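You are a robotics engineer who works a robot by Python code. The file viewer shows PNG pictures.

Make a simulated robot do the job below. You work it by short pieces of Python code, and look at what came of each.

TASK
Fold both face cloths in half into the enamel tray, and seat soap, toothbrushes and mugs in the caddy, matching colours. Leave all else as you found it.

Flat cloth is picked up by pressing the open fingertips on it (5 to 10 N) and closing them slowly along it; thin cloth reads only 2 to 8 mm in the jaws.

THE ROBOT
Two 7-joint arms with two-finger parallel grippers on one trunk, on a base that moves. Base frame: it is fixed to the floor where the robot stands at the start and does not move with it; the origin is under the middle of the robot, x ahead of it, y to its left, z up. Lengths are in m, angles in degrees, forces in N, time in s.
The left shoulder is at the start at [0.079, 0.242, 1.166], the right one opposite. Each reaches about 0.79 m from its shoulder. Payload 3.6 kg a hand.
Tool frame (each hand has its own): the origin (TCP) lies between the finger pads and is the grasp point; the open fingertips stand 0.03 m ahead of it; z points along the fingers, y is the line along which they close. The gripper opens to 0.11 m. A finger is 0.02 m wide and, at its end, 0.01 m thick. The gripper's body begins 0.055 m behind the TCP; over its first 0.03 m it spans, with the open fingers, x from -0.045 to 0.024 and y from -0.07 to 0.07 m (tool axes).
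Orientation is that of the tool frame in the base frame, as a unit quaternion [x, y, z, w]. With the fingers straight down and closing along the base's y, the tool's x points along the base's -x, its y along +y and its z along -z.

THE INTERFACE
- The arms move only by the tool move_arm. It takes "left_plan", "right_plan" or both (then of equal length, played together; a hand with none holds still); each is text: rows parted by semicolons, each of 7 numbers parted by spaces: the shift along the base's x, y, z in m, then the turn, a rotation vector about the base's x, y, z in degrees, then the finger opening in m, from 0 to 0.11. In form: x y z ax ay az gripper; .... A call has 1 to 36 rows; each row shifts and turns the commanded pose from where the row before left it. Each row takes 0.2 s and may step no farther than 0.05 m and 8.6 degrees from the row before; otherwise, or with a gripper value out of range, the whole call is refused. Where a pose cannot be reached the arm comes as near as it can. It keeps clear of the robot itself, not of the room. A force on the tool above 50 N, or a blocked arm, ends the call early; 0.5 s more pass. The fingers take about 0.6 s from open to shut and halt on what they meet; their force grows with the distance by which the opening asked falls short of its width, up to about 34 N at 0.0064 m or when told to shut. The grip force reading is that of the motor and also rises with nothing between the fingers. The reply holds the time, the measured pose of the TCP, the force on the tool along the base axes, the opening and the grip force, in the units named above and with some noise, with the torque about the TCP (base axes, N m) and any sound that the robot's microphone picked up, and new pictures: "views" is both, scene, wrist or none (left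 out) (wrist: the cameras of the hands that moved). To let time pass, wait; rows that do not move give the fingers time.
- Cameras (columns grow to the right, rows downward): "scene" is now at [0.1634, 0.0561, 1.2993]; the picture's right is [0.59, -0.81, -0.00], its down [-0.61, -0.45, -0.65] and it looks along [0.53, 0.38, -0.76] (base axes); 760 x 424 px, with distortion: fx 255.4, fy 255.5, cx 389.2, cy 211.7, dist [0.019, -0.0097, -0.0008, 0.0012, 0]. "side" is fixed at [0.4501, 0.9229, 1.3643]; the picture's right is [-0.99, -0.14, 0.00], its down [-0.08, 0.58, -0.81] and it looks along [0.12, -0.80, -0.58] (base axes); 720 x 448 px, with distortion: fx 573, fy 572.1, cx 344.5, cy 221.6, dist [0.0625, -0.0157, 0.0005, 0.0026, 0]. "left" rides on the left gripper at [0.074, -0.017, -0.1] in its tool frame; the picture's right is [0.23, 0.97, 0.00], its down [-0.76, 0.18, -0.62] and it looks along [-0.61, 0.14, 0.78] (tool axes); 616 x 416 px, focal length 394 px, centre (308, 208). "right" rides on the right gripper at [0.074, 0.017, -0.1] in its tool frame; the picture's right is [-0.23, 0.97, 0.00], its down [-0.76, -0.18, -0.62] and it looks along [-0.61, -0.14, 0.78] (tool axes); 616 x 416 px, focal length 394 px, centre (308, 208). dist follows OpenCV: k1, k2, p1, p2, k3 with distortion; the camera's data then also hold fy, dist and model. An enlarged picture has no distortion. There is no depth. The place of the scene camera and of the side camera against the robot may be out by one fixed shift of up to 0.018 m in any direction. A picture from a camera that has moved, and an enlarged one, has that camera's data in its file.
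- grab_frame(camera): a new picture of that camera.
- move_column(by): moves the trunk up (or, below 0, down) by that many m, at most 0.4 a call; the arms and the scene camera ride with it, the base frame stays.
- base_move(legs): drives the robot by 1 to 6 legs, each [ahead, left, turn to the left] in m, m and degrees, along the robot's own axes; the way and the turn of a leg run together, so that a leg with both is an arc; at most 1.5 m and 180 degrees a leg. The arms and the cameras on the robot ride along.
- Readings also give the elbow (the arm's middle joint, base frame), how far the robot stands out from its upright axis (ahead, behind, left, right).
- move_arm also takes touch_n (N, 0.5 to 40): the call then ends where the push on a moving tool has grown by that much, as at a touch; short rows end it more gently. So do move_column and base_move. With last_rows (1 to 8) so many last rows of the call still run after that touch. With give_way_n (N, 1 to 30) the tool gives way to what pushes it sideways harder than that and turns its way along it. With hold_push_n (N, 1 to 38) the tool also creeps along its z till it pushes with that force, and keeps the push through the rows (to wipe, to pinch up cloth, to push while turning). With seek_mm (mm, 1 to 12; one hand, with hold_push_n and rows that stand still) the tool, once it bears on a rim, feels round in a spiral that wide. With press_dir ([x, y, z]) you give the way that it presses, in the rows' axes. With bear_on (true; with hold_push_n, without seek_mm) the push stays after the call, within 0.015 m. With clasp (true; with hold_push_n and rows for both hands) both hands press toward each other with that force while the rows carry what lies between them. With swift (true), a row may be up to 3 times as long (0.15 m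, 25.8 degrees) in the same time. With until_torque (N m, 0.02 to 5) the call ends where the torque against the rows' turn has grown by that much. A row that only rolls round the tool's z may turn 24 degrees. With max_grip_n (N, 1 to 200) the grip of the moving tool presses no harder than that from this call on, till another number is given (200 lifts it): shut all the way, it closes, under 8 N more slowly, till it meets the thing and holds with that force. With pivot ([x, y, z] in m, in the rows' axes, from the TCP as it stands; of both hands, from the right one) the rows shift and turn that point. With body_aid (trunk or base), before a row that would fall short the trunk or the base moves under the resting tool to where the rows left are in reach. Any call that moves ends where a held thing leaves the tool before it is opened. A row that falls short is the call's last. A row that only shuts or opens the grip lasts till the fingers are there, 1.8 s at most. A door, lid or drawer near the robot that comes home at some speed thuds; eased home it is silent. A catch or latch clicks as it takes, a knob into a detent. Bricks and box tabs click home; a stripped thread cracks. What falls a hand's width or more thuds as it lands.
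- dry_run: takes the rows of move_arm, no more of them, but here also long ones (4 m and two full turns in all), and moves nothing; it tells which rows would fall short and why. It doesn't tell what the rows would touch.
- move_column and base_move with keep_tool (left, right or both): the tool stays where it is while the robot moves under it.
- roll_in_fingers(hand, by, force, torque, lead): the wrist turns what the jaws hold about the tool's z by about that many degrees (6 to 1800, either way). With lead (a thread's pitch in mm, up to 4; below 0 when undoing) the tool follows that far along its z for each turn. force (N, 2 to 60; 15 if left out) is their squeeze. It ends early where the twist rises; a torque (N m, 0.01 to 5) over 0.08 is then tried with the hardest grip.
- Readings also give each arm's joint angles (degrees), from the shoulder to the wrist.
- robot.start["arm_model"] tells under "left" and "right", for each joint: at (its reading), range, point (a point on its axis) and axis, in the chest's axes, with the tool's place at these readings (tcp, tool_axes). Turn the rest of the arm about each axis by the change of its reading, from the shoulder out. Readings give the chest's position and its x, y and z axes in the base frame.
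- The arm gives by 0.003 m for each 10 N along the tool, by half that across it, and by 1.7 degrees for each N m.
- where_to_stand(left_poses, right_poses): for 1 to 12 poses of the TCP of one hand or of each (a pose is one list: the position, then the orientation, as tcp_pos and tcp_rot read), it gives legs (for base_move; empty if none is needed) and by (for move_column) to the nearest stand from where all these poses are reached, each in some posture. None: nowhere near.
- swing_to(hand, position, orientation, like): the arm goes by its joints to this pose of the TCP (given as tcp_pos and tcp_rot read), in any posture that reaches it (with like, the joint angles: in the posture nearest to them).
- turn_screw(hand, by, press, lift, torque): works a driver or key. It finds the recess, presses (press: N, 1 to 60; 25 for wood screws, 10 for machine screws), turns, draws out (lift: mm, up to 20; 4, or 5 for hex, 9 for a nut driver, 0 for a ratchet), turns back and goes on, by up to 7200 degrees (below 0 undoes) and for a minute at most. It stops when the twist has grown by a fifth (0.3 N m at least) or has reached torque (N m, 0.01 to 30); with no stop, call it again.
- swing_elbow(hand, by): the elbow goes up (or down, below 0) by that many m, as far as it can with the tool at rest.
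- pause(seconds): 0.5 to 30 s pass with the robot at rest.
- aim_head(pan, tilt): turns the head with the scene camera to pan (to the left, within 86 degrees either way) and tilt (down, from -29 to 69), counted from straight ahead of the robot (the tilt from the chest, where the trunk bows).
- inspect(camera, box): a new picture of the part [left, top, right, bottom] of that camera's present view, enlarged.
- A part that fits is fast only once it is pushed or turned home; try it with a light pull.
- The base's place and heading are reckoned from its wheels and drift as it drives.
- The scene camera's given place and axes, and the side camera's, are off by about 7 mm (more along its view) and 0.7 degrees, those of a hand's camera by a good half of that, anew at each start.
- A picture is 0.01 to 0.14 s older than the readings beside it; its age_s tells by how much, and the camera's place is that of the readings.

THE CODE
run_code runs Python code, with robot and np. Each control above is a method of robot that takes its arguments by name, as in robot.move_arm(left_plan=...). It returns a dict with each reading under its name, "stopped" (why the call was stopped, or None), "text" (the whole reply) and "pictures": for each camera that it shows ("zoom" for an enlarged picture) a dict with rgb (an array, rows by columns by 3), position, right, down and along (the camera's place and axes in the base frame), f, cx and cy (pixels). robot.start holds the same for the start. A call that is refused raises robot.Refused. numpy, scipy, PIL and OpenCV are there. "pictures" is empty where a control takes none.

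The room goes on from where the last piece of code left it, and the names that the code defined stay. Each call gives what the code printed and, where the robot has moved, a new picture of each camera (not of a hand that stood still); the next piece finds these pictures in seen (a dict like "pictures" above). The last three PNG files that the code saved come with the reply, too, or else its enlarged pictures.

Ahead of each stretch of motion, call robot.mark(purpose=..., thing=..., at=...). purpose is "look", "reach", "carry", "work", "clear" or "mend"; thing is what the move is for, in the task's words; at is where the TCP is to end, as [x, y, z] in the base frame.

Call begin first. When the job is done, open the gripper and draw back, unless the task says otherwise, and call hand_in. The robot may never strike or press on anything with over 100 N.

Request:
begin()

```text
The code runs in /workdir/runs/start0.
t: 0.0
left_tcp_pos: [0.3168, 0.3519, 1.0753]
left_tcp_rot: [0.0, 1.0, 0.0, 0.0]
left_wrist_force: [0.3, 0.0, -0.4]
left_moment: [0.0, 0.02, 0.0]
left_finger_gap: 0.1098
left_finger_force: 0.0
left_joint angles: [71.1, 84.4, -36.9, 136.1, 160.6, -140.1, 107.3]
left_elbow: [0.1316, 0.5508, 1.1619]
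right_tcp_pos: [0.4083, 0.0538, 1.0383]
right_tcp_rot: [0.0, 1.0, 0.0, -0.001]
right_wrist_force: [0.1, 0.0, 0.4]
right_moment: [-0.01, -0.03, -0.04]
right_finger_gap: 0.1099
right_finger_force: 0.0
right_joint angles: [116.9, 3.8, -97.0, 95.6, -103.7, 99.5, -120.9]
right_elbow: [0.3794, -0.2349, 1.2579]
trunk travel left (down, up): [-0.282, 0.481]
robot x, y, heading: [0.0011, 0.0008, -0.1]
stands out: [0.467, 0.272, 0.62, 0.303]
chest position: [0.0594, -0.0, 1.1691]
chest axes: [[0.9864, 0.0, -0.1643], [0.0, 1.0, -0.0002], [0.1643, 0.0002, 0.9864]]
head pan, tilt: [36.1, 49.2]
at 0 s; pictures: scene, right, left, side
```

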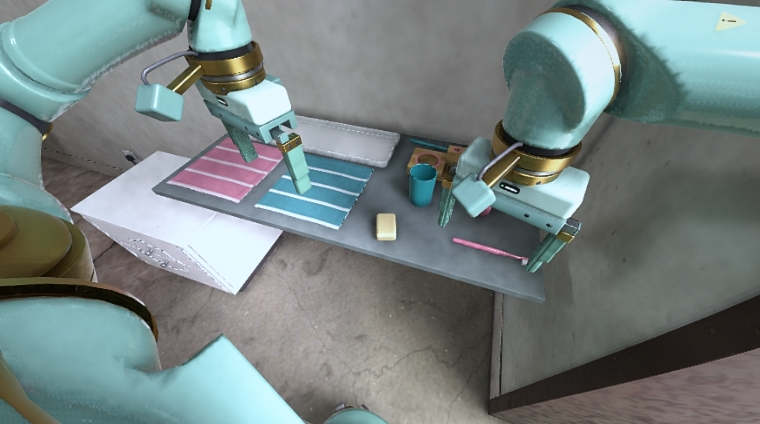

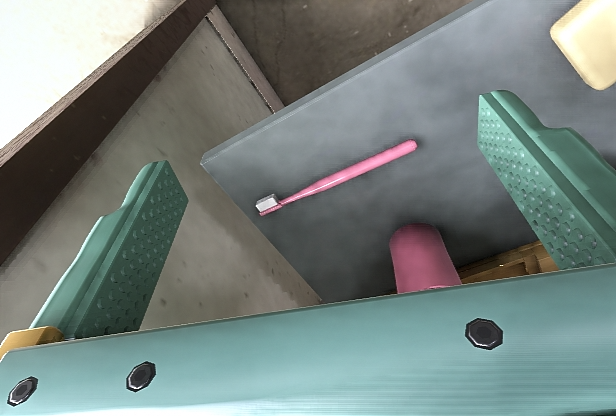

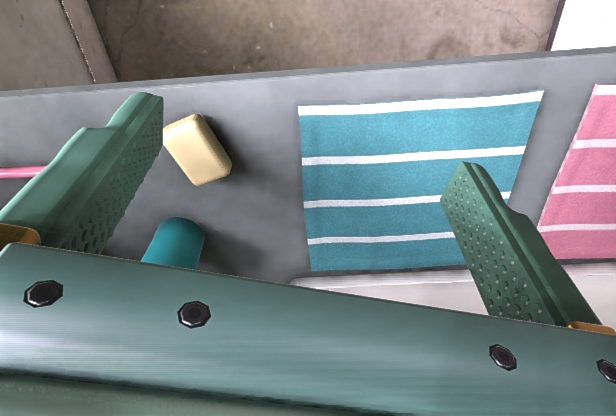

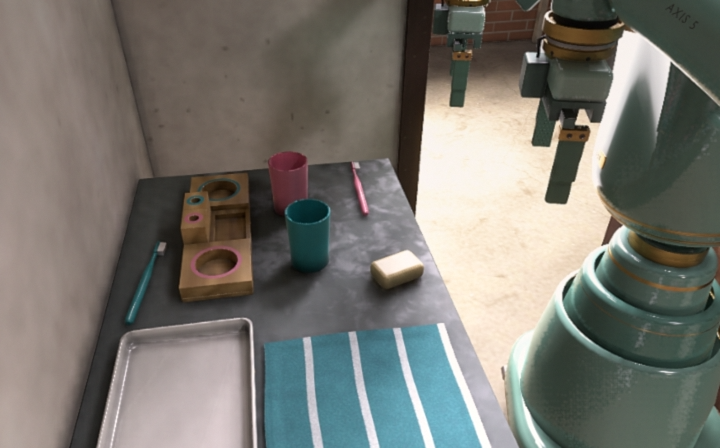

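```python
import numpy as np, cv2
from PIL import Image
print(robot.start.keys())
for k,v in robot.start['pictures'].items():
    print(k,{a:(b if a!='rgb' else b.shape) for a,b in v.items()})
print(robot.start['arm_model'])
r=robot.inspect(camera='side',box=[110,130,440,340])
print(r['text']); print({a:(b if a!='rgb' else b.shape) for a,b in r['pictures']['zoom'].items()})
Z1=r['pictures']['zoom']
r=robot.inspect(camera='side',box=[160,160,280,310])
Z2=r['pictures']['zoom']
r=robot.inspect(camera='scene',box=[140,100,420,260])
Z3=r['pictures']['zoom']
```

```text
dict_keys(['stopped', 'text', 't', 'left_tcp_pos', 'left_tcp_rot', 'left_wrist_force', 'left_moment', 'left_finger_gap', 'left_finger_force', 'left_joint angles', 'left_elbow', 'right_tcp_pos', 'right_tcp_rot', 'right_wrist_force', 'right_moment', 'right_finger_gap', 'right_finger_force', 'right_joint angles', 'right_elbow', 'trunk travel left (down, up)', 'robot x, y, heading', 'stands out', 'chest position', 'chest axes', 'head pan, tilt', 'pictures', 'arm_model'])
scene {'position': array([0.1634, 0.0561, 1.2993]), 'right': array([ 5.891e-01, -8.080e-01, -1.000e-04]), 'down': array([-0.6119, -0.446 , -0.6532]), 'along': array([ 0.5278,  0.3849, -0.7572]), 'f': 255.4, 'cx': 389.2, 'cy': 211.7, 'fy': 255.5, 'dist': array([ 0.019 , -0.0097, -0.0008,  0.0012,  0.    ]), 'model': 'radial', 'age_s': 0.023, 'rgb': (424, 760, 3)}
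right {'position': array([0.3363, 0.0706, 1.1396]), 'right': array([ 0.2264,  0.9741, -0.0012]), 'down': array([ 0.7614, -0.1762,  0.6239]), 'along': array([ 0.6074, -0.1422, -0.7815]), 'f': 394.2, 'cx': 308.0, 'cy': 208.0, 'age_s': 0.052, 'rgb': (416, 616, 3)}
left {'position': array([0.2426, 0.3335, 1.1767]), 'right': array([-2.284e-01,  9.736e-01, -8.000e-04]), 'down': array([0.7619, 0.1791, 0.6224]), 'along': array([ 0.6061,  0.1416, -0.7826]), 'f': 394.2, 'cx': 308.0, 'cy': 208.0, 'age_s': 0.028, 'rgb': (416, 616, 3)}
side {'position': array([0.4501, 0.9229, 1.3643]), 'right': array([-0.9897, -0.1432,  0.    ]), 'down': array([-0.0837,  0.5782, -0.8116]), 'along': array([ 0.1163, -0.8032, -0.5842]), 'f': 573.0, 'cx': 344.5, 'cy': 221.6, 'fy': 572.1, 'dist': array([ 0.0625, -0.0157,  0.0005,  0.0026,  0.    ]), 'model': 'radial', 'age_s': 0.091, 'rgb': (448, 720, 3)}
{'left': {'at': [71.06, 84.39, -36.88, 136.06, 160.62, -140.09, 107.28], 'range': [[-66.0, 170.0], [-23.0, 147.0], [-147.0, 147.0], [2.0, 144.0], [-164.0, 164.0], [-164.0, 164.0], [-172.0, 172.0]], 'point': [[0.0194, 0.1734, 0.0002], [0.0194, 0.2415, 0.0002], [0.028, 0.3346, -0.0027], [0.0723, 0.5503, 0.0068], [0.138, 0.4994, 0.0561], [0.237, 0.3511, 0.1371], [0.2461, 0.3511, 0.0828]], 'axis': [[0.0, -1.0, -0.0002], [0.3242, -0.0002, 0.946], [-0.0924, -0.9952, 0.0315], [0.5584, -0.0779, -0.8259], [-0.5055, 0.7573, -0.4133], [-0.898, 0.2562, 0.3577], [-0.1642, -0.0004, 0.9864]], 'slides': [False, False, False, False, False, False, False], 'tcp': [0.2682, 0.3511, -0.0504], 'tool_axes': [[-0.9864, -0.001, -0.1642], [-0.001, 1.0, 0.0002], [0.1642, 0.0004, -0.9864]]}, 'right': {'at': [116.89, 3.77, -97.01, 95.64, -103.7, 99.54, -120.86], 'range': [[-66.0, 170.0], [-23.0, 147.0], [-147.0, 147.0], [2.0, 144.0],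 [-164.0, 164.0], [-164.0, 164.0], [-172.0, 172.0]], 'point': [[0.0194, -0.1739, 0.0002], [0.0194, -0.242, 0.0001], [0.1027, -0.2481, 0.0424], [0.3003, -0.2336, 0.1388], [0.3288, -0.1413, 0.1403], [0.3338, 0.053, 0.1162], [0.3428, 0.053, 0.062]], 'axis': [[0.0, -1.0, -0.0002], [0.4528, 0.0002, -0.8916], [0.8897, -0.0658, 0.4518], [-0.4422, 0.1216, 0.8886], [0.0255, 0.9921, -0.1231], [-0.6508, 0.4445, -0.6155], [0.1645, 0.0002, -0.9864]], 'slides': [False, False, False, False, False, False, False], 'tcp': [0.3651, 0.0531, -0.0712], 'tool_axes': [[-0.9864, 0.0004, -0.1645], [0.0003, 1.0, 0.0003], [0.1645, 0.0002, -0.9864]]}}
2.14 times; it has an f, cx and cy of its own
{'position': array([0.4501, 0.9229, 1.3643]), 'right': array([-0.9897, -0.1432,  0.    ]), 'down': array([-0.0837,  0.5782, -0.8116]), 'along': array([ 0.1163, -0.8032, -0.5842]), 'f': 1228.8, 'cx': 507.5, 'cy': 196.4, 'age_s': 0.091, 'rgb': (450, 720, 3)}
at 0 s; pictures: 002_zoom.png, 003_zoom.png, 004_zoom.png
```

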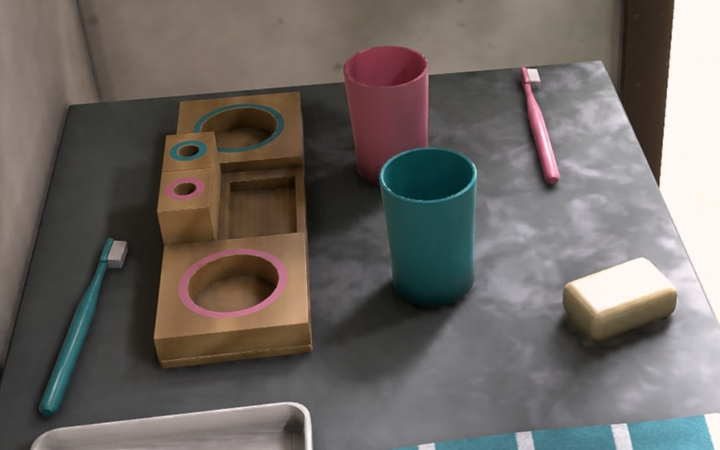

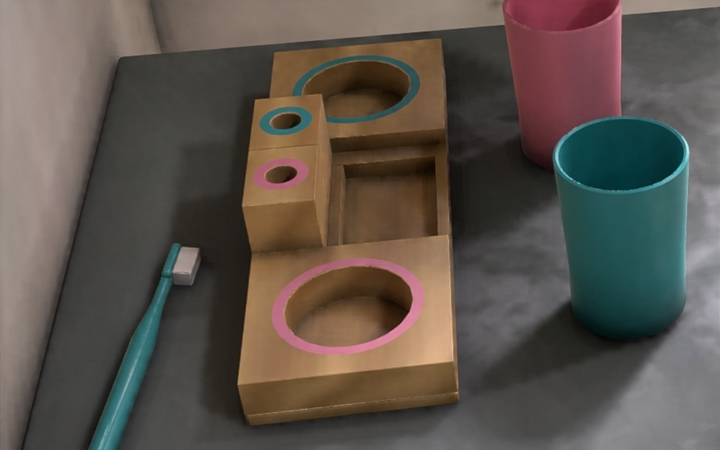

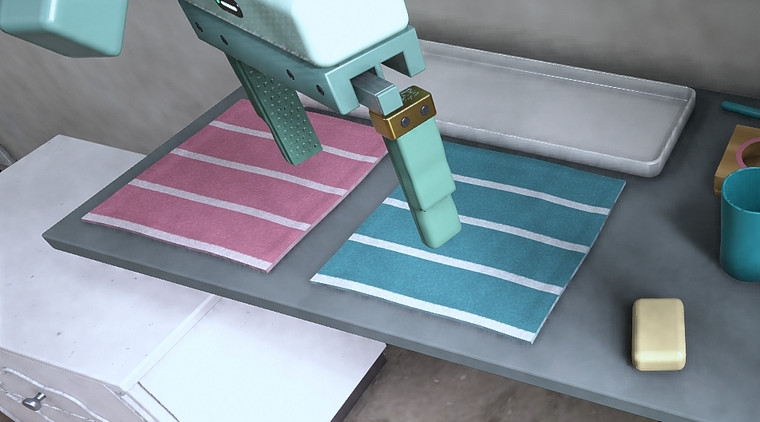

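```python
from scipy.spatial.transform import Rotation as Rot
np.set_printoptions(precision=4,suppress=True)
def ray(c,u,v):
    fx=c['f'];fy=c.get('fy',fx)
    if c.get('dist') is not None:
        K=np.array([[fx,0,c['cx']],[0,fy,c['cy']],[0,0,1.]])
        x,y=cv2.undistortPoints(np.array([[[u,v]]],float),K,np.array(c['dist'],float))[0,0]
    else: x=(u-c['cx'])/fx;y=(v-c['cy'])/fy
    d=x*np.array(c['right'])+y*np.array(c['down'])+np.array(c['along'])
    return np.array(c['position'],float),d/np.linalg.norm(d)
def proj(c,p):
    q=np.array(p)-c['position']; X=np.array([q@c['right'],q@c['down'],q@c['along']])
    x,y=X[0]/X[2],X[1]/X[2]
    if c.get('dist') is not None:
        k1,k2,p1,p2,k3=c['dist'];r2=x*x+y*y;s=1+k1*r2+k2*r2*r2+k3*r2**3
        x,y=x*s+2*p1*x*y+p2*(r2+2*x*x),y*s+p1*(r2+2*y*y)+2*p2*x*y
    return np.array([c['f']*x+c['cx'],c.get('fy',c['f'])*y+c['cy']])
def onz(c,u,v,z):
    o,d=ray(c,u,v);return o+d*(z-o[2])/d[2]
def tri(*obs):
    A=np.zeros((3,3));b=np.zeros(3);rs=[]
    for c,u,v in obs:
        o,d=ray(c,u,v);M=np.eye(3)-np.outer(d,d);A+=M;b+=M@o;rs.append((o,M))
    p=np.linalg.solve(A,b)
    return p,[round(float(np.linalg.norm(M@(p-o))),4) for o,M in rs]
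S0=robot.start['pictures']
def zoom(cam,box):
    return robot.inspect(camera=cam,box=list(box))['pictures']['zoom']
Z4=zoom('scene',[360,115,560,280])
Z5=zoom('side',[80,290,500,448])
Z6=zoom('left',[130,60,616,330])
```

```text
at 0 s; pictures: 005_zoom.png, 006_zoom.png, 007_zoom.png
```

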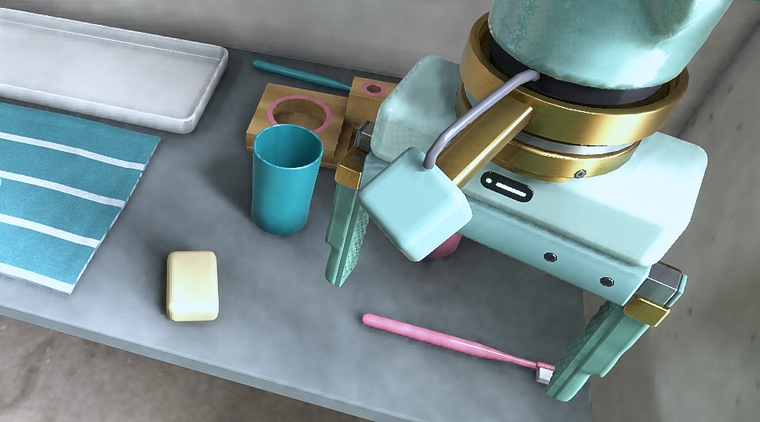

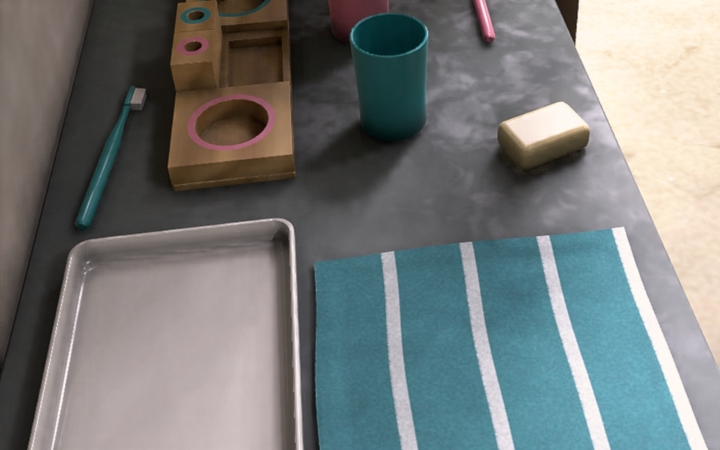

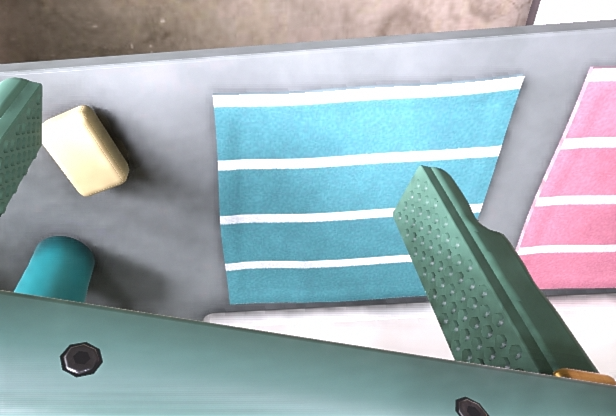

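```python
sc,sd,L0,R0=S0['scene'],S0['side'],S0['left'],S0['right']
print('teal near-right corner',tri((Z3,532,342),(Z5,624,227),(Z6,213,95)))
print('teal far-right corner',tri((Z3,626,180),(Z5,315,263),(Z6,230,303)))
print('teal near-left corner',tri((Z3,311,279),(Z6,524,76)))
print('pink near-right corner',tri((Z3,268,271),(Z6,590,68)))
print('pink brush butt',tri((Z4,364,318),(Z1,553,182),(R0,416,144)))
print('pink brush head',tri((Z1,524,68),(R0,260,214)))
print('teal brush butt',tri((Z4,254,64),(Z1,46,413)))
print('pink ring',tri((Z4,300,114),(Z1,233,283)))
print('pink hole',tri((Z4,373,89),(Z1,185,188)))
print('teal mug top',tri((Z4,287,146),(Z1,428,173)))
print('soap top',tri((Z4,193,282),(Z1,620,285),(Z6,82,146)))
print('counter corner',tri((Z1,601,61),(R0,201,164)))
```

```text
teal near-right corner (array([0.3957, 0.3663, 0.8096]), [0.0095, 0.0025, 0.0093])
teal far-right corner (array([0.6214, 0.4362, 0.8105]), [0.0093, 0.0033, 0.01])
teal near-left corner (array([0.319 , 0.5723, 0.832 ]), [0.0101, 0.0101])
pink near-right corner (array([0.3039, 0.6211, 0.8248]), [0.011, 0.011])
pink brush butt (array([0.5311, 0.132 , 0.8082]), [0.007, 0.003, 0.0098])
pink brush head (array([ 0.578 , -0.0373,  0.8149]), [0.0058, 0.0058])
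teal brush butt (array([0.8052, 0.4341, 0.8108]), [0.0045, 0.0045])
pink ring (array([0.7221, 0.3199, 0.8322]), [0.0029, 0.0029])
pink hole (array([0.7731, 0.2597, 0.8628]), [0.0031, 0.0031])
teal mug top (array([0.5957, 0.2679, 0.8985]), [0.0037, 0.0037])
soap top (array([0.4615, 0.2728, 0.8255]), [0.0077, 0.0051, 0.0056])
counter corner (array([ 0.512 , -0.0792,  0.8036]), [0.0059, 0.0059])
at 0 s; pictures: none, as the robot has not moved
```

```python
Z7=zoom('scene',[40,90,330,310])
Z8=zoom('side',[420,40,640,220])
Z9=zoom('scene',[200,100,330,205])
```

```text
at 0 s; pictures: 008_zoom.png, 009_zoom.png, 010_zoom.png
```

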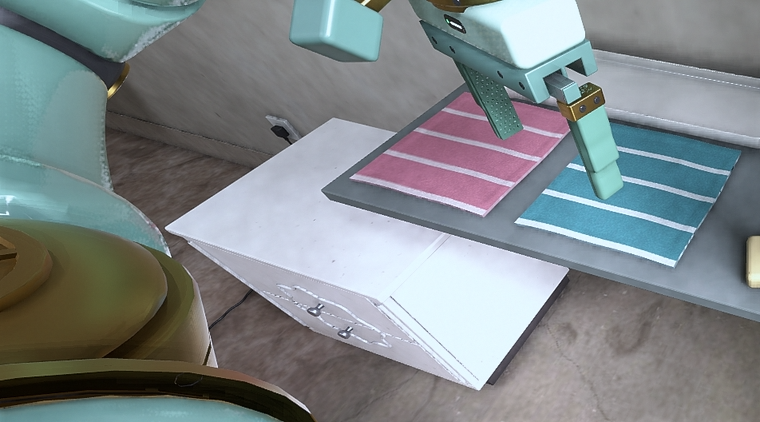

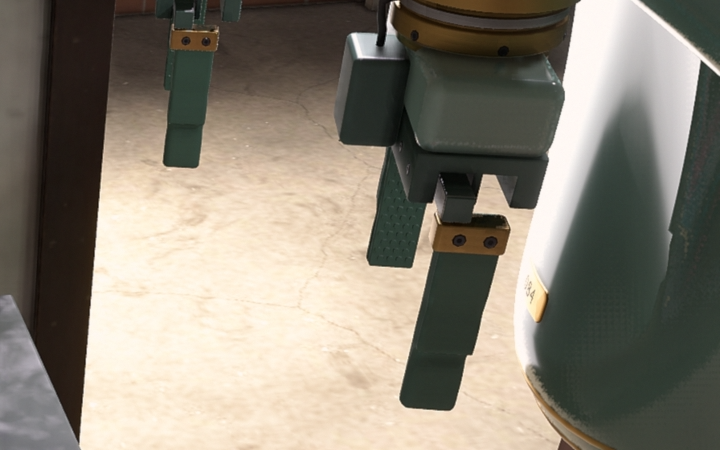

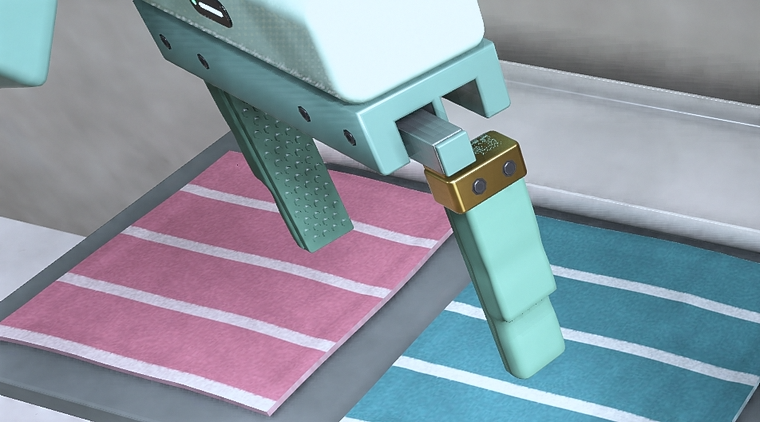

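```python
print(proj(Z8,[0.3168,0.4169,1.0453]),(428,409))
print(proj(Z8,[0.3168,0.2969,1.0453]),(390,266))
print(proj(Z8,[0.4083,0.1188,1.0083]),(181,167))
print(proj(Z9,[0.3168,0.4069,1.0453]),(331,240))
print(proj(Z9,[0.3168,0.2869,1.0453]),(543,365))
print(proj(Z4,[0.4083,0.1088,1.0083]),(349,272))
print(proj(Z4,[0.4083,-0.0012,1.0083]),(556,385))
for s in (1,-1):
  for dx in (-0.01,0.01):
    print('L',s,dx,proj(L0,[0.3168+dx,0.3519+s*0.055,1.0453]),'R',proj(R0,[0.4083+dx,0.0538+s*0.055,1.0083]))
ZA=zoom('left',[90,70,240,170]);ZB=zoom('left',[400,140,550,240]);ZC=zoom('right',[130,120,310,240])
```

```text
[411.3192 397.8142] (428, 409)
[375.0863 257.457 ] (390, 266)
[166.8276 161.2426] (181, 167)
[391.6968 235.0966] (331, 240)
[605.2421 360.0924] (543, 365)
[380.3757 276.272 ] (349, 272)
[581.1159 378.0651] (556, 385)
L 1 -0.01 [455.4417 156.8954] R [458.2832  86.8434]
L 1 0.01 [433.5984 197.2356] R [458.0063 137.6966]
L -1 -0.01 [163.1167  94.198 ] R [161.9665 150.2108]
L -1 0.01 [162.8179 143.8758] R [183.8505 191.4394]
at 0 s; pictures: 011_zoom.png, 012_zoom.png, 013_zoom.png
```

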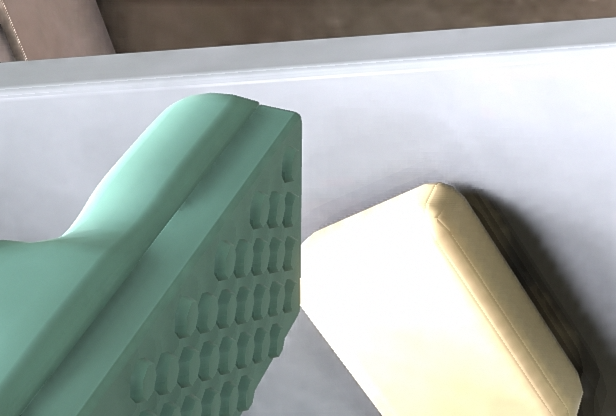

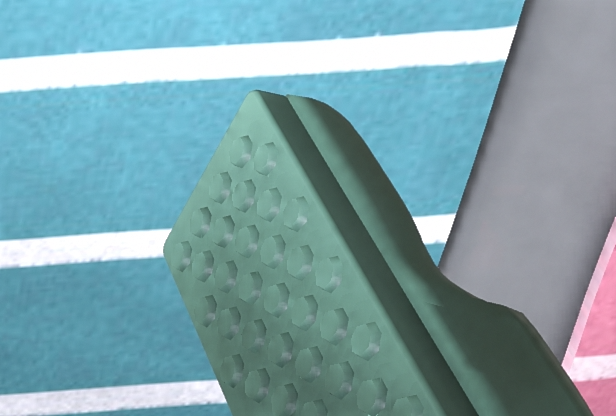

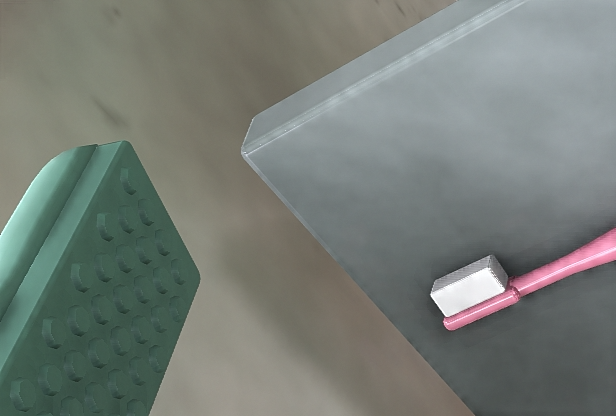

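```python
from scipy.optimize import least_squares
CAMS=['scene','side','left','right']
SIG={'scene':(0.013,0.7),'side':(0.013,0.7),'left':(0.003,0.4),'right':(0.003,0.4)}
ERR={k:np.zeros(6) for k in CAMS}
def corr(name,c,e=None):
    e=ERR[name] if e is None else e
    A=np.array([c['right'],c['down'],c['along']],float).T
    U,_,Vt=np.linalg.svd(A);A=U@Vt
    B=A@Rot.from_rotvec(e[3:]).as_matrix()
    d={k:v for k,v in c.items()}
    d['position']=np.array(c['position'])+A@e[:3];d['right'],d['down'],d['along']=B.T
    return d
OBS=[];KNOWN={};PLANE={}
def ob(pt,name,c,u,v,s=1.0): OBS.append((pt,name,{k:v_ for k,v_ in c.items() if k!='rgb'},u,v,s))
def known(pt,p,s=0.001): KNOWN[pt]=(np.array(p,float),s)
PTS={};ZC0=[0.81]
def ba(verbose=True):
    names=sorted({o[0] for o in OBS})
    x0=[np.concatenate([ERR[k] for k in CAMS]),ZC0]
    for n in names:
        if n in PTS:p=PTS[n]
        elif n in KNOWN:p=KNOWN[n][0]
        else:
            oo=[(corr(o[1],o[2]),o[3],o[4]) for o in OBS if o[0]==n]
            p=tri(*oo)[0] if len(oo)>1 else onz(*oo[0],ZC0[0])
        x0.append(p)
    x0=np.concatenate(x0)
    def res(x,full=False):
        E={k:x[6*i:6*i+6] for i,k in enumerate(CAMS)};zc=x[24];P={n:x[25+3*i:28+3*i] for i,n in enumerate(names)}
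        r=[]
        for pt,name,c,u,v,s in OBS: r+=list((proj(corr(name,c,E[name]),P[pt])-[u,v])/s)
        for k in CAMS: r+=list(E[k][:3]/SIG[k][0])+list(E[k][3:]/np.radians(SIG[k][1]))
        for n,(p,s) in KNOWN.items():
            if n in P:r+=list((P[n]-p)/s)
        for n,(h,s) in PLANE.items():
            if n in P:r.append((P[n][2]-zc-h)/s)
        return (E,zc,P,r) if full else np.array(r)
    so=least_squares(res,x0,x_scale=0.01,loss='soft_l1',f_scale=2)
    E,zc,P,r=res(so.x,True);ERR.update({k:v.copy() for k,v in E.items()});PTS.update({k:v.copy() for k,v in P.items()});ZC0[0]=zc
    if verbose:
        for k in CAMS:print(k,E[k][:3]*1000,np.degrees(E[k][3:]))
        print('zc',zc)
        for n in names:print(n,P[n],[ (o[1],np.round(r[2*i:2*i+2],1).tolist()) for i,o in enumerate(OBS) if o[0]==n and np.hypot(*r[2*i:2*i+2])>1.5])
def C(name,c):return corr(name,c)
# fingertips
for n,p,nm,c,u,v,s in [('f1',[0.3168,0.4169,1.0463],'side',Z8,428,409,3),('f2',[0.3168,0.2969,1.0453],'side',Z8,390,266,3),('f3',[0.4083,0.1188,1.0093],'side',Z8,181,167,3),
  ('f4',[0.3168,0.4069,1.0453],'scene',Z9,331,240,3),('f5',[0.3168,0.2869,1.0463],'scene',Z9,543,365,4),('f6',[0.4083,0.1088,1.0083],'scene',Z4,349,272,3),
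  ('f7',[0.3168,0.2969,1.0453],'left',ZA,301,212,6),('f8',[0.3168,0.4069,1.0453],'left',ZB,208,171,6),('f9',[0.4083,-0.0012,1.0083],'right',ZC,165,209,6),('f10',[0.4083,0.1088,1.0083],'right',R0,478,119,2)]:
    known(n,p,0.0015);ob(n,nm,c,u,v,s)
def multi(n,*oo,h=None,hs=0.001):
    for o in oo:ob(n,*o)
    if h is not None:PLANE[n]=(h,hs)
multi('tNR',('scene',Z3,532,342,1.5),('side',Z5,624,227,1.5),('left',Z6,213,95,1),h=0.003)
multi('tFR',('scene',Z3,626,180,1.5),('side',Z5,315,263,1.5),('left',Z6,230,303,1),h=0.003)
multi('tNL',('scene',Z3,311,279,1.5),('left',Z6,524,76,1),h=0.003)
multi('pNR',('scene',Z3,268,271,1.5),('left',Z6,590,68,1),h=0.003)
multi('pNL',('scene',Z3,82,217,1.5),h=0.003)
multi('pFL',('scene',Z9,232,151,2),h=0.003)
multi('pbutt',('scene',Z4,364,318,2),('side',Z1,553,182,2),('right',R0,416,144,1.5),h=0.006,hs=0.002)
multi('phead',('side',Z1,524,68,2),('right',ZC,446,324,3),h=0.006,hs=0.002)
multi('tbutt',('scene',Z4,254,64,2),('side',Z1,46,413,2),h=0.006,hs=0.002)
multi('pring',('scene',Z4,300,114,1.5),('side',Z1,233,283,1.5))
multi('phole',('scene',Z4,373,89,1),('side',Z1,185,188,1))
multi('tmug',('scene',Z4,287,146,1.5),('side',Z1,428,173,1.5))
multi('ccorner',('side',Z1,601,61,1.5),('right',ZC,244,153,3),h=0)
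multi('cNL',('scene',Z3,42,235,1.5),h=0)
multi('cFR',('side',Z1,70,105,1.5),h=0)
multi('tS1',('scene',Z3,560,291,1.5),('side',Z5,544,236,1.5),('left',Z6,218,165,1),h=0.003)
multi('tS2',('scene',Z3,589,250,1.5),('side',Z5,466,243,1.5),('left',Z6,221,220,1),h=0.003)
multi('tS3',('scene',Z3,609,212,1.5),('side',Z5,388,252,1.5),('left',Z6,226,267,1),h=0.003)
ba()
```

```text
scene [16.9514  1.7741  5.4539] [0.4293 0.3236 0.4228]
side [-5.2899 -3.8402  3.1932] [ 0.1064 -0.1042  0.09  ]
left [-1.1589 -0.7979  0.8576] [ 0.0808 -0.0735 -0.0732]
right [-3.3028 -2.7139  3.5699] [ 0.092  -0.1947 -0.0179]
zc 0.803063036385001
cFR [0.9702 0.0605 0.8031] []
cNL [0.2113 0.8738 0.8031] []
ccorner [ 0.5149 -0.0845  0.8028] []
f1 [0.3174 0.4171 1.0457] []
f10 [0.4083 0.1101 1.0087] []
f2 [0.3171 0.2968 1.0454] []
f3 [0.4079 0.1188 1.0094] []
f4 [0.3162 0.4071 1.0453] []
f5 [0.3162 0.2868 1.0459] []
f6 [0.4091 0.1094 1.0091] []
f7 [0.3165 0.296  1.0454] []
f8 [0.3167 0.4076 1.0456] []
f9 [ 0.4085 -0.0019  1.0088] []
pFL [0.4766 0.9301 0.8061] []
pNL [0.2485 0.8638 0.8061] []
pNR [0.318  0.6315 0.8061] []
pbutt [0.5369 0.1228 0.8078] []
phead [ 0.5829 -0.0443  0.8106] []
phole [0.7874 0.2443 0.8604] []
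pring [0.736  0.3054 0.8294] []
tFR [0.633  0.4282 0.8059] []
tNL [0.3352 0.5868 0.8061] []
tNR [0.4046 0.359  0.806 ] []
tS1 [0.4655 0.3773 0.8064] []
tS2 [0.5241 0.3927 0.806 ] []
tS3 [0.581  0.411  0.8064] []
tbutt [0.8214 0.4204 0.8083] []
tmug [0.6076 0.2533 0.8968] []
at 0 s; pictures: none, as the robot has not moved
```

```python
TH=np.radians(17.6);O=np.array([0.5149,-0.0845,0.]);A_=np.array([np.cos(TH),np.sin(TH),0]);B_=np.array([-np.sin(TH),np.cos(TH),0]);ZC=0.803
def W(a,b,h=0):return O+a*A_+b*B_+np.array([0,0,ZC+h])
def Wi(p):
    q=np.array(p)-O;return np.array([q@A_,q@B_,p[2]-ZC])
def projN(c,P):
    q=P-c['position'];X=q@c['right'];Y=q@c['down'];Zz=q@c['along'];Zz=np.where(Zz<1e-3,1e-3,Zz);x=X/Zz;y=Y/Zz
    if c.get('dist') is not None:
        k1,k2,p1,p2,k3=c['dist'];r2=x*x+y*y;r2=np.minimum(r2,4);s=1+k1*r2+k2*r2*r2+k3*r2**3
        x,y=x*s+2*p1*x*y+p2*(r2+2*x*x),y*s+p1*(r2+2*y*y)+2*p2*x*y
    return c['f']*x+c['cx'],c.get('fy',c['f'])*y+c['cy']
def top(c,h=0,ar=(-0.05,0.52),br=(-0.05,1.1),ppm=1000,fn=None,step=0.05):
    nw=int((br[1]-br[0])*ppm);nh=int((ar[1]-ar[0])*ppm)
    b=br[1]-np.arange(nw)/ppm;a=ar[1]-np.arange(nh)/ppm
    bb,aa=np.meshgrid(b,a)
    P=O+aa[...,None]*A_+bb[...,None]*B_+np.array([0,0,ZC+h])
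    u,v=projN(c,P)
    im=cv2.remap(np.ascontiguousarray(c['rgb']),u.astype(np.float32),v.astype(np.float32),cv2.INTER_CUBIC)
    ov=im.copy()
    for t in np.arange(np.ceil(br[0]/step)*step,br[1],step):
        x=int(round((br[1]-t)*ppm));cv2.line(ov,(x,0),(x,nh),(255,255,0),1)
    for t in np.arange(np.ceil(ar[0]/step)*step,ar[1],step):
        y=int(round((ar[1]-t)*ppm));cv2.line(ov,(0,y),(nw,y),(255,255,0),1)
    im=cv2.addWeighted(im,0.7,ov,0.3,0)
    for t in np.arange(np.ceil(br[0]/step)*step,br[1],step):
        x=int(round((br[1]-t)*ppm));cv2.putText(im,'%.2f'%t,(x-14,12),0,0.38,(255,255,0),1)
    for t in np.arange(np.ceil(ar[0]/step)*step,ar[1],step):
        y=int(round((ar[1]-t)*ppm));cv2.putText(im,'%.2f'%t,(0,y+4),0,0.38,(255,255,0),1)
    if fn:Image.fromarray(im).save(fn)
    return im
for n in PTS:
    if n[0]!='f':print(n,Wi(PTS[n]))
top(C('scene',sc),fn='t1.png');top(C('side',sd),fn='t2.png');top(C('scene',Z3),h=0.018,ar=(-0.02,0.52),br=(0.4,1.1),ppm=1400,fn='t3.png');
print('robot',Wi([0,0,0]))
for uv in [(165,228),(382,299),(334,118)]:
    print([Wi(onz(C('scene',Z7),*uv,z)) for z in (0.6,0.7)])
print('cab floor',Wi(onz(C('scene',Z7),490,386,0)),Wi(onz(C('scene',Z7),568,281,0)),Wi(onz(C('scene',Z7),479,390,0.07)))
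print('door floor',Wi(onz(C('scene',sc),490,413,0)),Wi(onz(C('scene',sc),503,424,0)),Wi(onz(C('scene',sc),494,292,0)))
```

```text
cFR [0.4778 0.0005 0.0001]
cNL [0.0004 1.0053 0.0001]
ccorner [-0.     -0.     -0.0002]
pFL [0.2703 0.9786 0.0031]
pNL [0.0328 0.9844 0.0031]
pNR [0.0288 0.742  0.0031]
pbutt [0.0836 0.191  0.0048]
phead [0.077  0.0177 0.0076]
phole [0.3592 0.231  0.0574]
pring [0.3286 0.3048 0.0264]
tFR [0.2676 0.453  0.0029]
tNL [0.0317 0.6942 0.0031]
tNR [0.0289 0.4561 0.003 ]
tS1 [0.0926 0.4551 0.0034]
tS2 [0.153  0.4521 0.003 ]
tS3 [0.2128 0.4523 0.0034]
tbutt [0.4448 0.3886 0.0053]
tmug [0.1905 0.2939 0.0938]
robot [-0.4652  0.2362 -0.803 ]
[array([-0.0535,  1.5201, -0.203 ]), array([-0.0868,  1.3335, -0.103 ])]
[array([-0.0527,  0.9943, -0.203 ]), array([-0.0862,  0.8834, -0.103 ])]
[array([ 0.3169,  1.5195, -0.203 ]), array([ 0.2301,  1.333 , -0.103 ])]
cab floor [ 0.0147  1.1428 -0.803 ] [ 0.3893  1.14   -0.803 ] [-0.0194  1.1131 -0.733 ]
door floor [-0.0937 -0.1311 -0.803 ] [-0.1128 -0.1809 -0.803 ] [ 0.4281 -0.1219 -0.803 ]
at 0 s; pictures: t1.png, t2.png, t3.png
```

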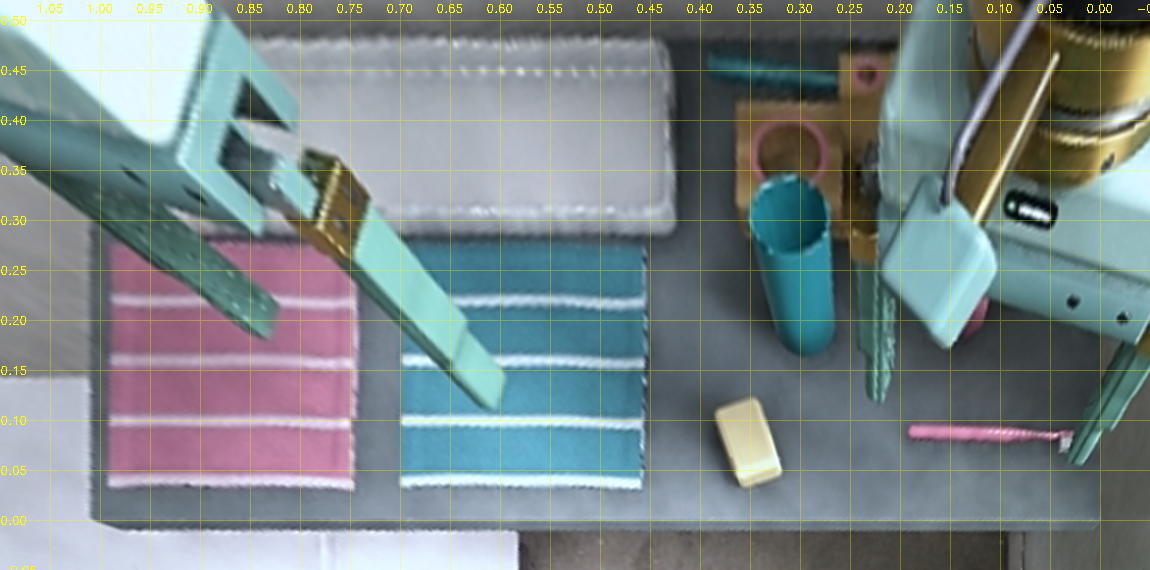

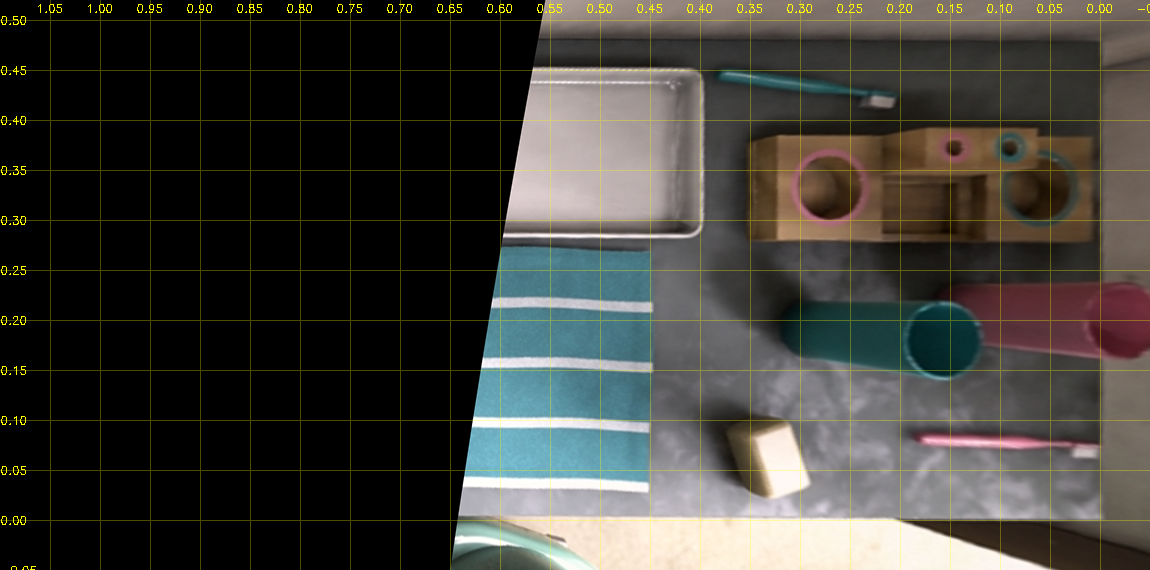

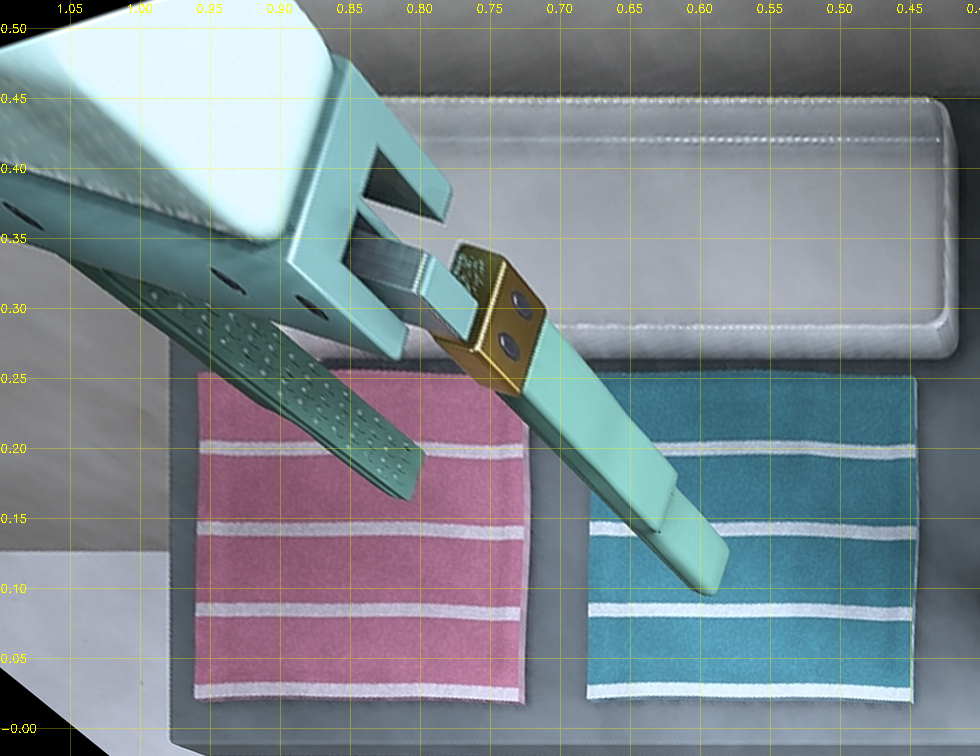

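```python
ZD=zoom('side',[165,165,275,245]);ZE=zoom('side',[160,225,280,310]);ZF=zoom('side',[60,0,460,250])
s_=C('side',sd)
for uv in [(640,40),(615,100),(597,160),(595,200),(610,230),(590,265),(565,300),(540,330),(525,370),(512,400),(505,375)]:
    o,d=ray(s_,*uv);t=-(o[:2]@d[:2])/(d[:2]@d[:2]);p=o+t*d;print(uv,p,np.hypot(*p[:2]))
```

```text
(640, 40) [ 0.1324 -0.0445  1.0631] 0.1396400746551288
(615, 100) [ 0.1414 -0.0461  0.9626] 0.14870393386648129
(597, 160) [ 0.1413 -0.0461  0.8483] 0.14859503239155678
(595, 200) [ 0.1253 -0.0431  0.7658] 0.1324674092936653
(610, 230) [ 0.0864 -0.0335  0.7071] 0.09264577878772255
(590, 265) [ 0.1001 -0.0373  0.6156] 0.10677073213239134
(565, 300) [ 0.1248 -0.043   0.5109] 0.13198531453391074
(540, 330) [ 0.1562 -0.0484  0.4095] 0.16352134338215782
(525, 370) [ 0.1651 -0.0496  0.2715] 0.1724108598759485
(512, 400) [ 0.1768 -0.0509  0.155 ] 0.18399502018617966
(505, 375) [ 0.2064 -0.053   0.2415] 0.21309510215896463
at 0 s; pictures: 014_zoom.png, 015_zoom.png, 016_zoom.png
```

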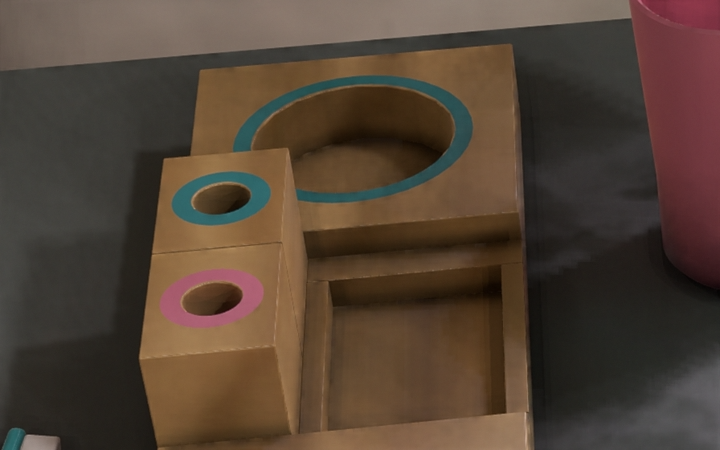

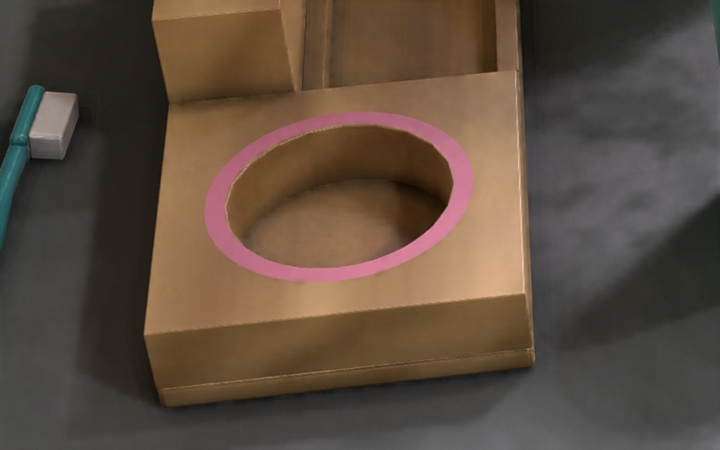

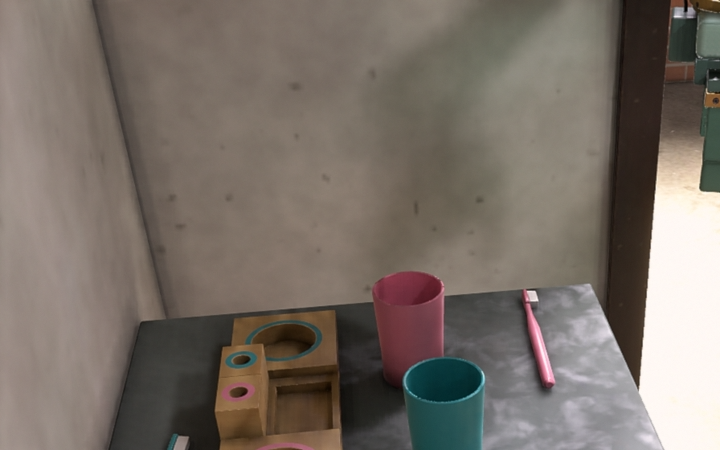

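```python
def ona(c,u,v,a):
    o,d=ray(c,u,v);t=(a-Wi(o)[0])/(d@A_);return Wi(o+t*d)
def onb(c,u,v,b):
    o,d=ray(c,u,v);t=(b-Wi(o)[1])/(d@B_);return Wi(o+t*d)
def onh(c,u,v,h):return Wi(onz(c,u,v,ZC+h))
c=C('side',ZF)
print('corner',[ona(c,*uv,0.48) for uv in [(95,0),(166,317)]],[onb(c,*uv,-0.13) for uv in [(95,0),(166,317)]])
print('frame',[onb(c,*uv,-0.13) for uv in [(625,0),(607,315),(670,0),(645,400)]])
c=C('scene',Z7);print('back wall floor',[onh(c,*uv,-ZC) for uv in [(110,130),(240,163)]])
c=C('side',ZE)
print('base near corners',onh(c,166,406,0),onh(c,534,366,0))
for h in (0.026,0.028,0.03):print(h,onh(c,145,335,h),onh(c,524,294,h),onh(c,169,104,h),onh(c,517,71,h))
print('plate top',onb(c,533,349,onh(c,534,366,0)[1]),'block top',onb(c,524,294,onh(c,534,366,0)[1]))
top(C('side',Z2),h=0.028,ar=(0.22,0.48),br=(0.0,0.4),ppm=2500,fn='t1.png',step=0.02)
top(C('side',Z2),h=0.058,ar=(0.22,0.48),br=(0.0,0.4),ppm=2500,fn='t2.png',step=0.02)
AM=robot.start['arm_model']
def fk(hand,q,chest_p,chest_A):
    m=AM[hand];R=np.eye(3);t=np.zeros(3);pts=[];axs=[]
    for i in range(7):
        p=np.array(m['point'][i]);ax=np.array(m['axis'][i]);ax=ax/np.linalg.norm(ax)
        pts.append(R@p+t);axs.append(R@ax)
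        Ri=Rot.from_rotvec(ax*np.radians(q[i]-m['at'][i])).as_matrix()
        t=R@(p-Ri@p)+t;R=R@Ri
    tcp=R@np.array(m['tcp'])+t;T=R@np.array(m['tool_axes']).T
    Cm=np.array(chest_A).T
    return Cm@tcp+chest_p,Cm@T,np.array([Cm@p+chest_p for p in pts]),np.array([Cm@a for a in axs])
st=robot.start
for h in('left','right'):
    p,T,pts,_=fk(h,st[h+'_joint angles'],np.array(st['chest position']),st['chest axes']);print(p,T,pts,np.linalg.norm(np.diff(pts,axis=0),axis=1))
```

```text
corner [array([ 0.48  , -0.1373,  0.2869]), array([ 0.48  , -0.1314, -0.0731])] [array([ 0.4785, -0.13  ,  0.2887]), array([ 0.4797, -0.13  , -0.0723])]
frame [array([-0.0561, -0.13  ,  0.2648]), array([-0.0571, -0.13  , -0.1232]), array([-0.1056, -0.13  ,  0.2626]), array([-0.1178, -0.13  , -0.2641])]
back wall floor [array([ 0.471 ,  3.4886, -0.803 ]), array([ 0.4861,  2.735 , -0.803 ])]
base near corners [0.3765 0.3536 0.    ] [0.2792 0.3541 0.    ]
0.026 [0.3777 0.3541 0.026 ] [0.2794 0.3542 0.026 ] [0.3776 0.2546 0.026 ] [0.2783 0.2554 0.026 ]
0.028 [0.3772 0.3564 0.028 ] [0.2793 0.3565 0.028 ] [0.3771 0.2573 0.028 ] [0.2782 0.2581 0.028 ]
0.03 [0.3767 0.3587 0.03  ] [0.2792 0.3588 0.03  ] [0.3766 0.26   0.03  ] [0.2781 0.2607 0.03  ]
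plate top [0.2789 0.3541 0.0061] block top [0.2794 0.3541 0.0259]
[0.3156 0.3511 1.0753] [[-1.     -0.0008  0.0006]
 [-0.0009  1.      0.0009]
 [-0.0006  0.0009 -1.    ]] [[0.0786 0.1734 1.1661]
 [0.0786 0.2415 1.1661]
 [0.0866 0.3346 1.1618]
 [0.1318 0.5503 1.1639]
 [0.2047 0.4994 1.2017]
 [0.3155 0.351  1.2654]
 [0.3156 0.351  1.2103]] [0.0681 0.0935 0.2204 0.0966 0.1958 0.0551]
[0.4083 0.0531 1.0391] [[-1.      0.0004  0.0008]
 [ 0.0004  1.      0.001 ]
 [-0.0008  0.0011 -1.    ]] [[ 0.0786 -0.1739  1.1661]
 [ 0.0786 -0.242   1.1661]
 [ 0.1677 -0.2481  1.1941]
 [ 0.3784 -0.2337  1.2568]
 [ 0.4069 -0.1415  1.2536]
 [ 0.4081  0.0528  1.2291]
 [ 0.4081  0.0529  1.1741]] [0.0681 0.0936 0.2203 0.0966 0.1959 0.0549]
at 0 s; pictures: t1.png, t2.png
```

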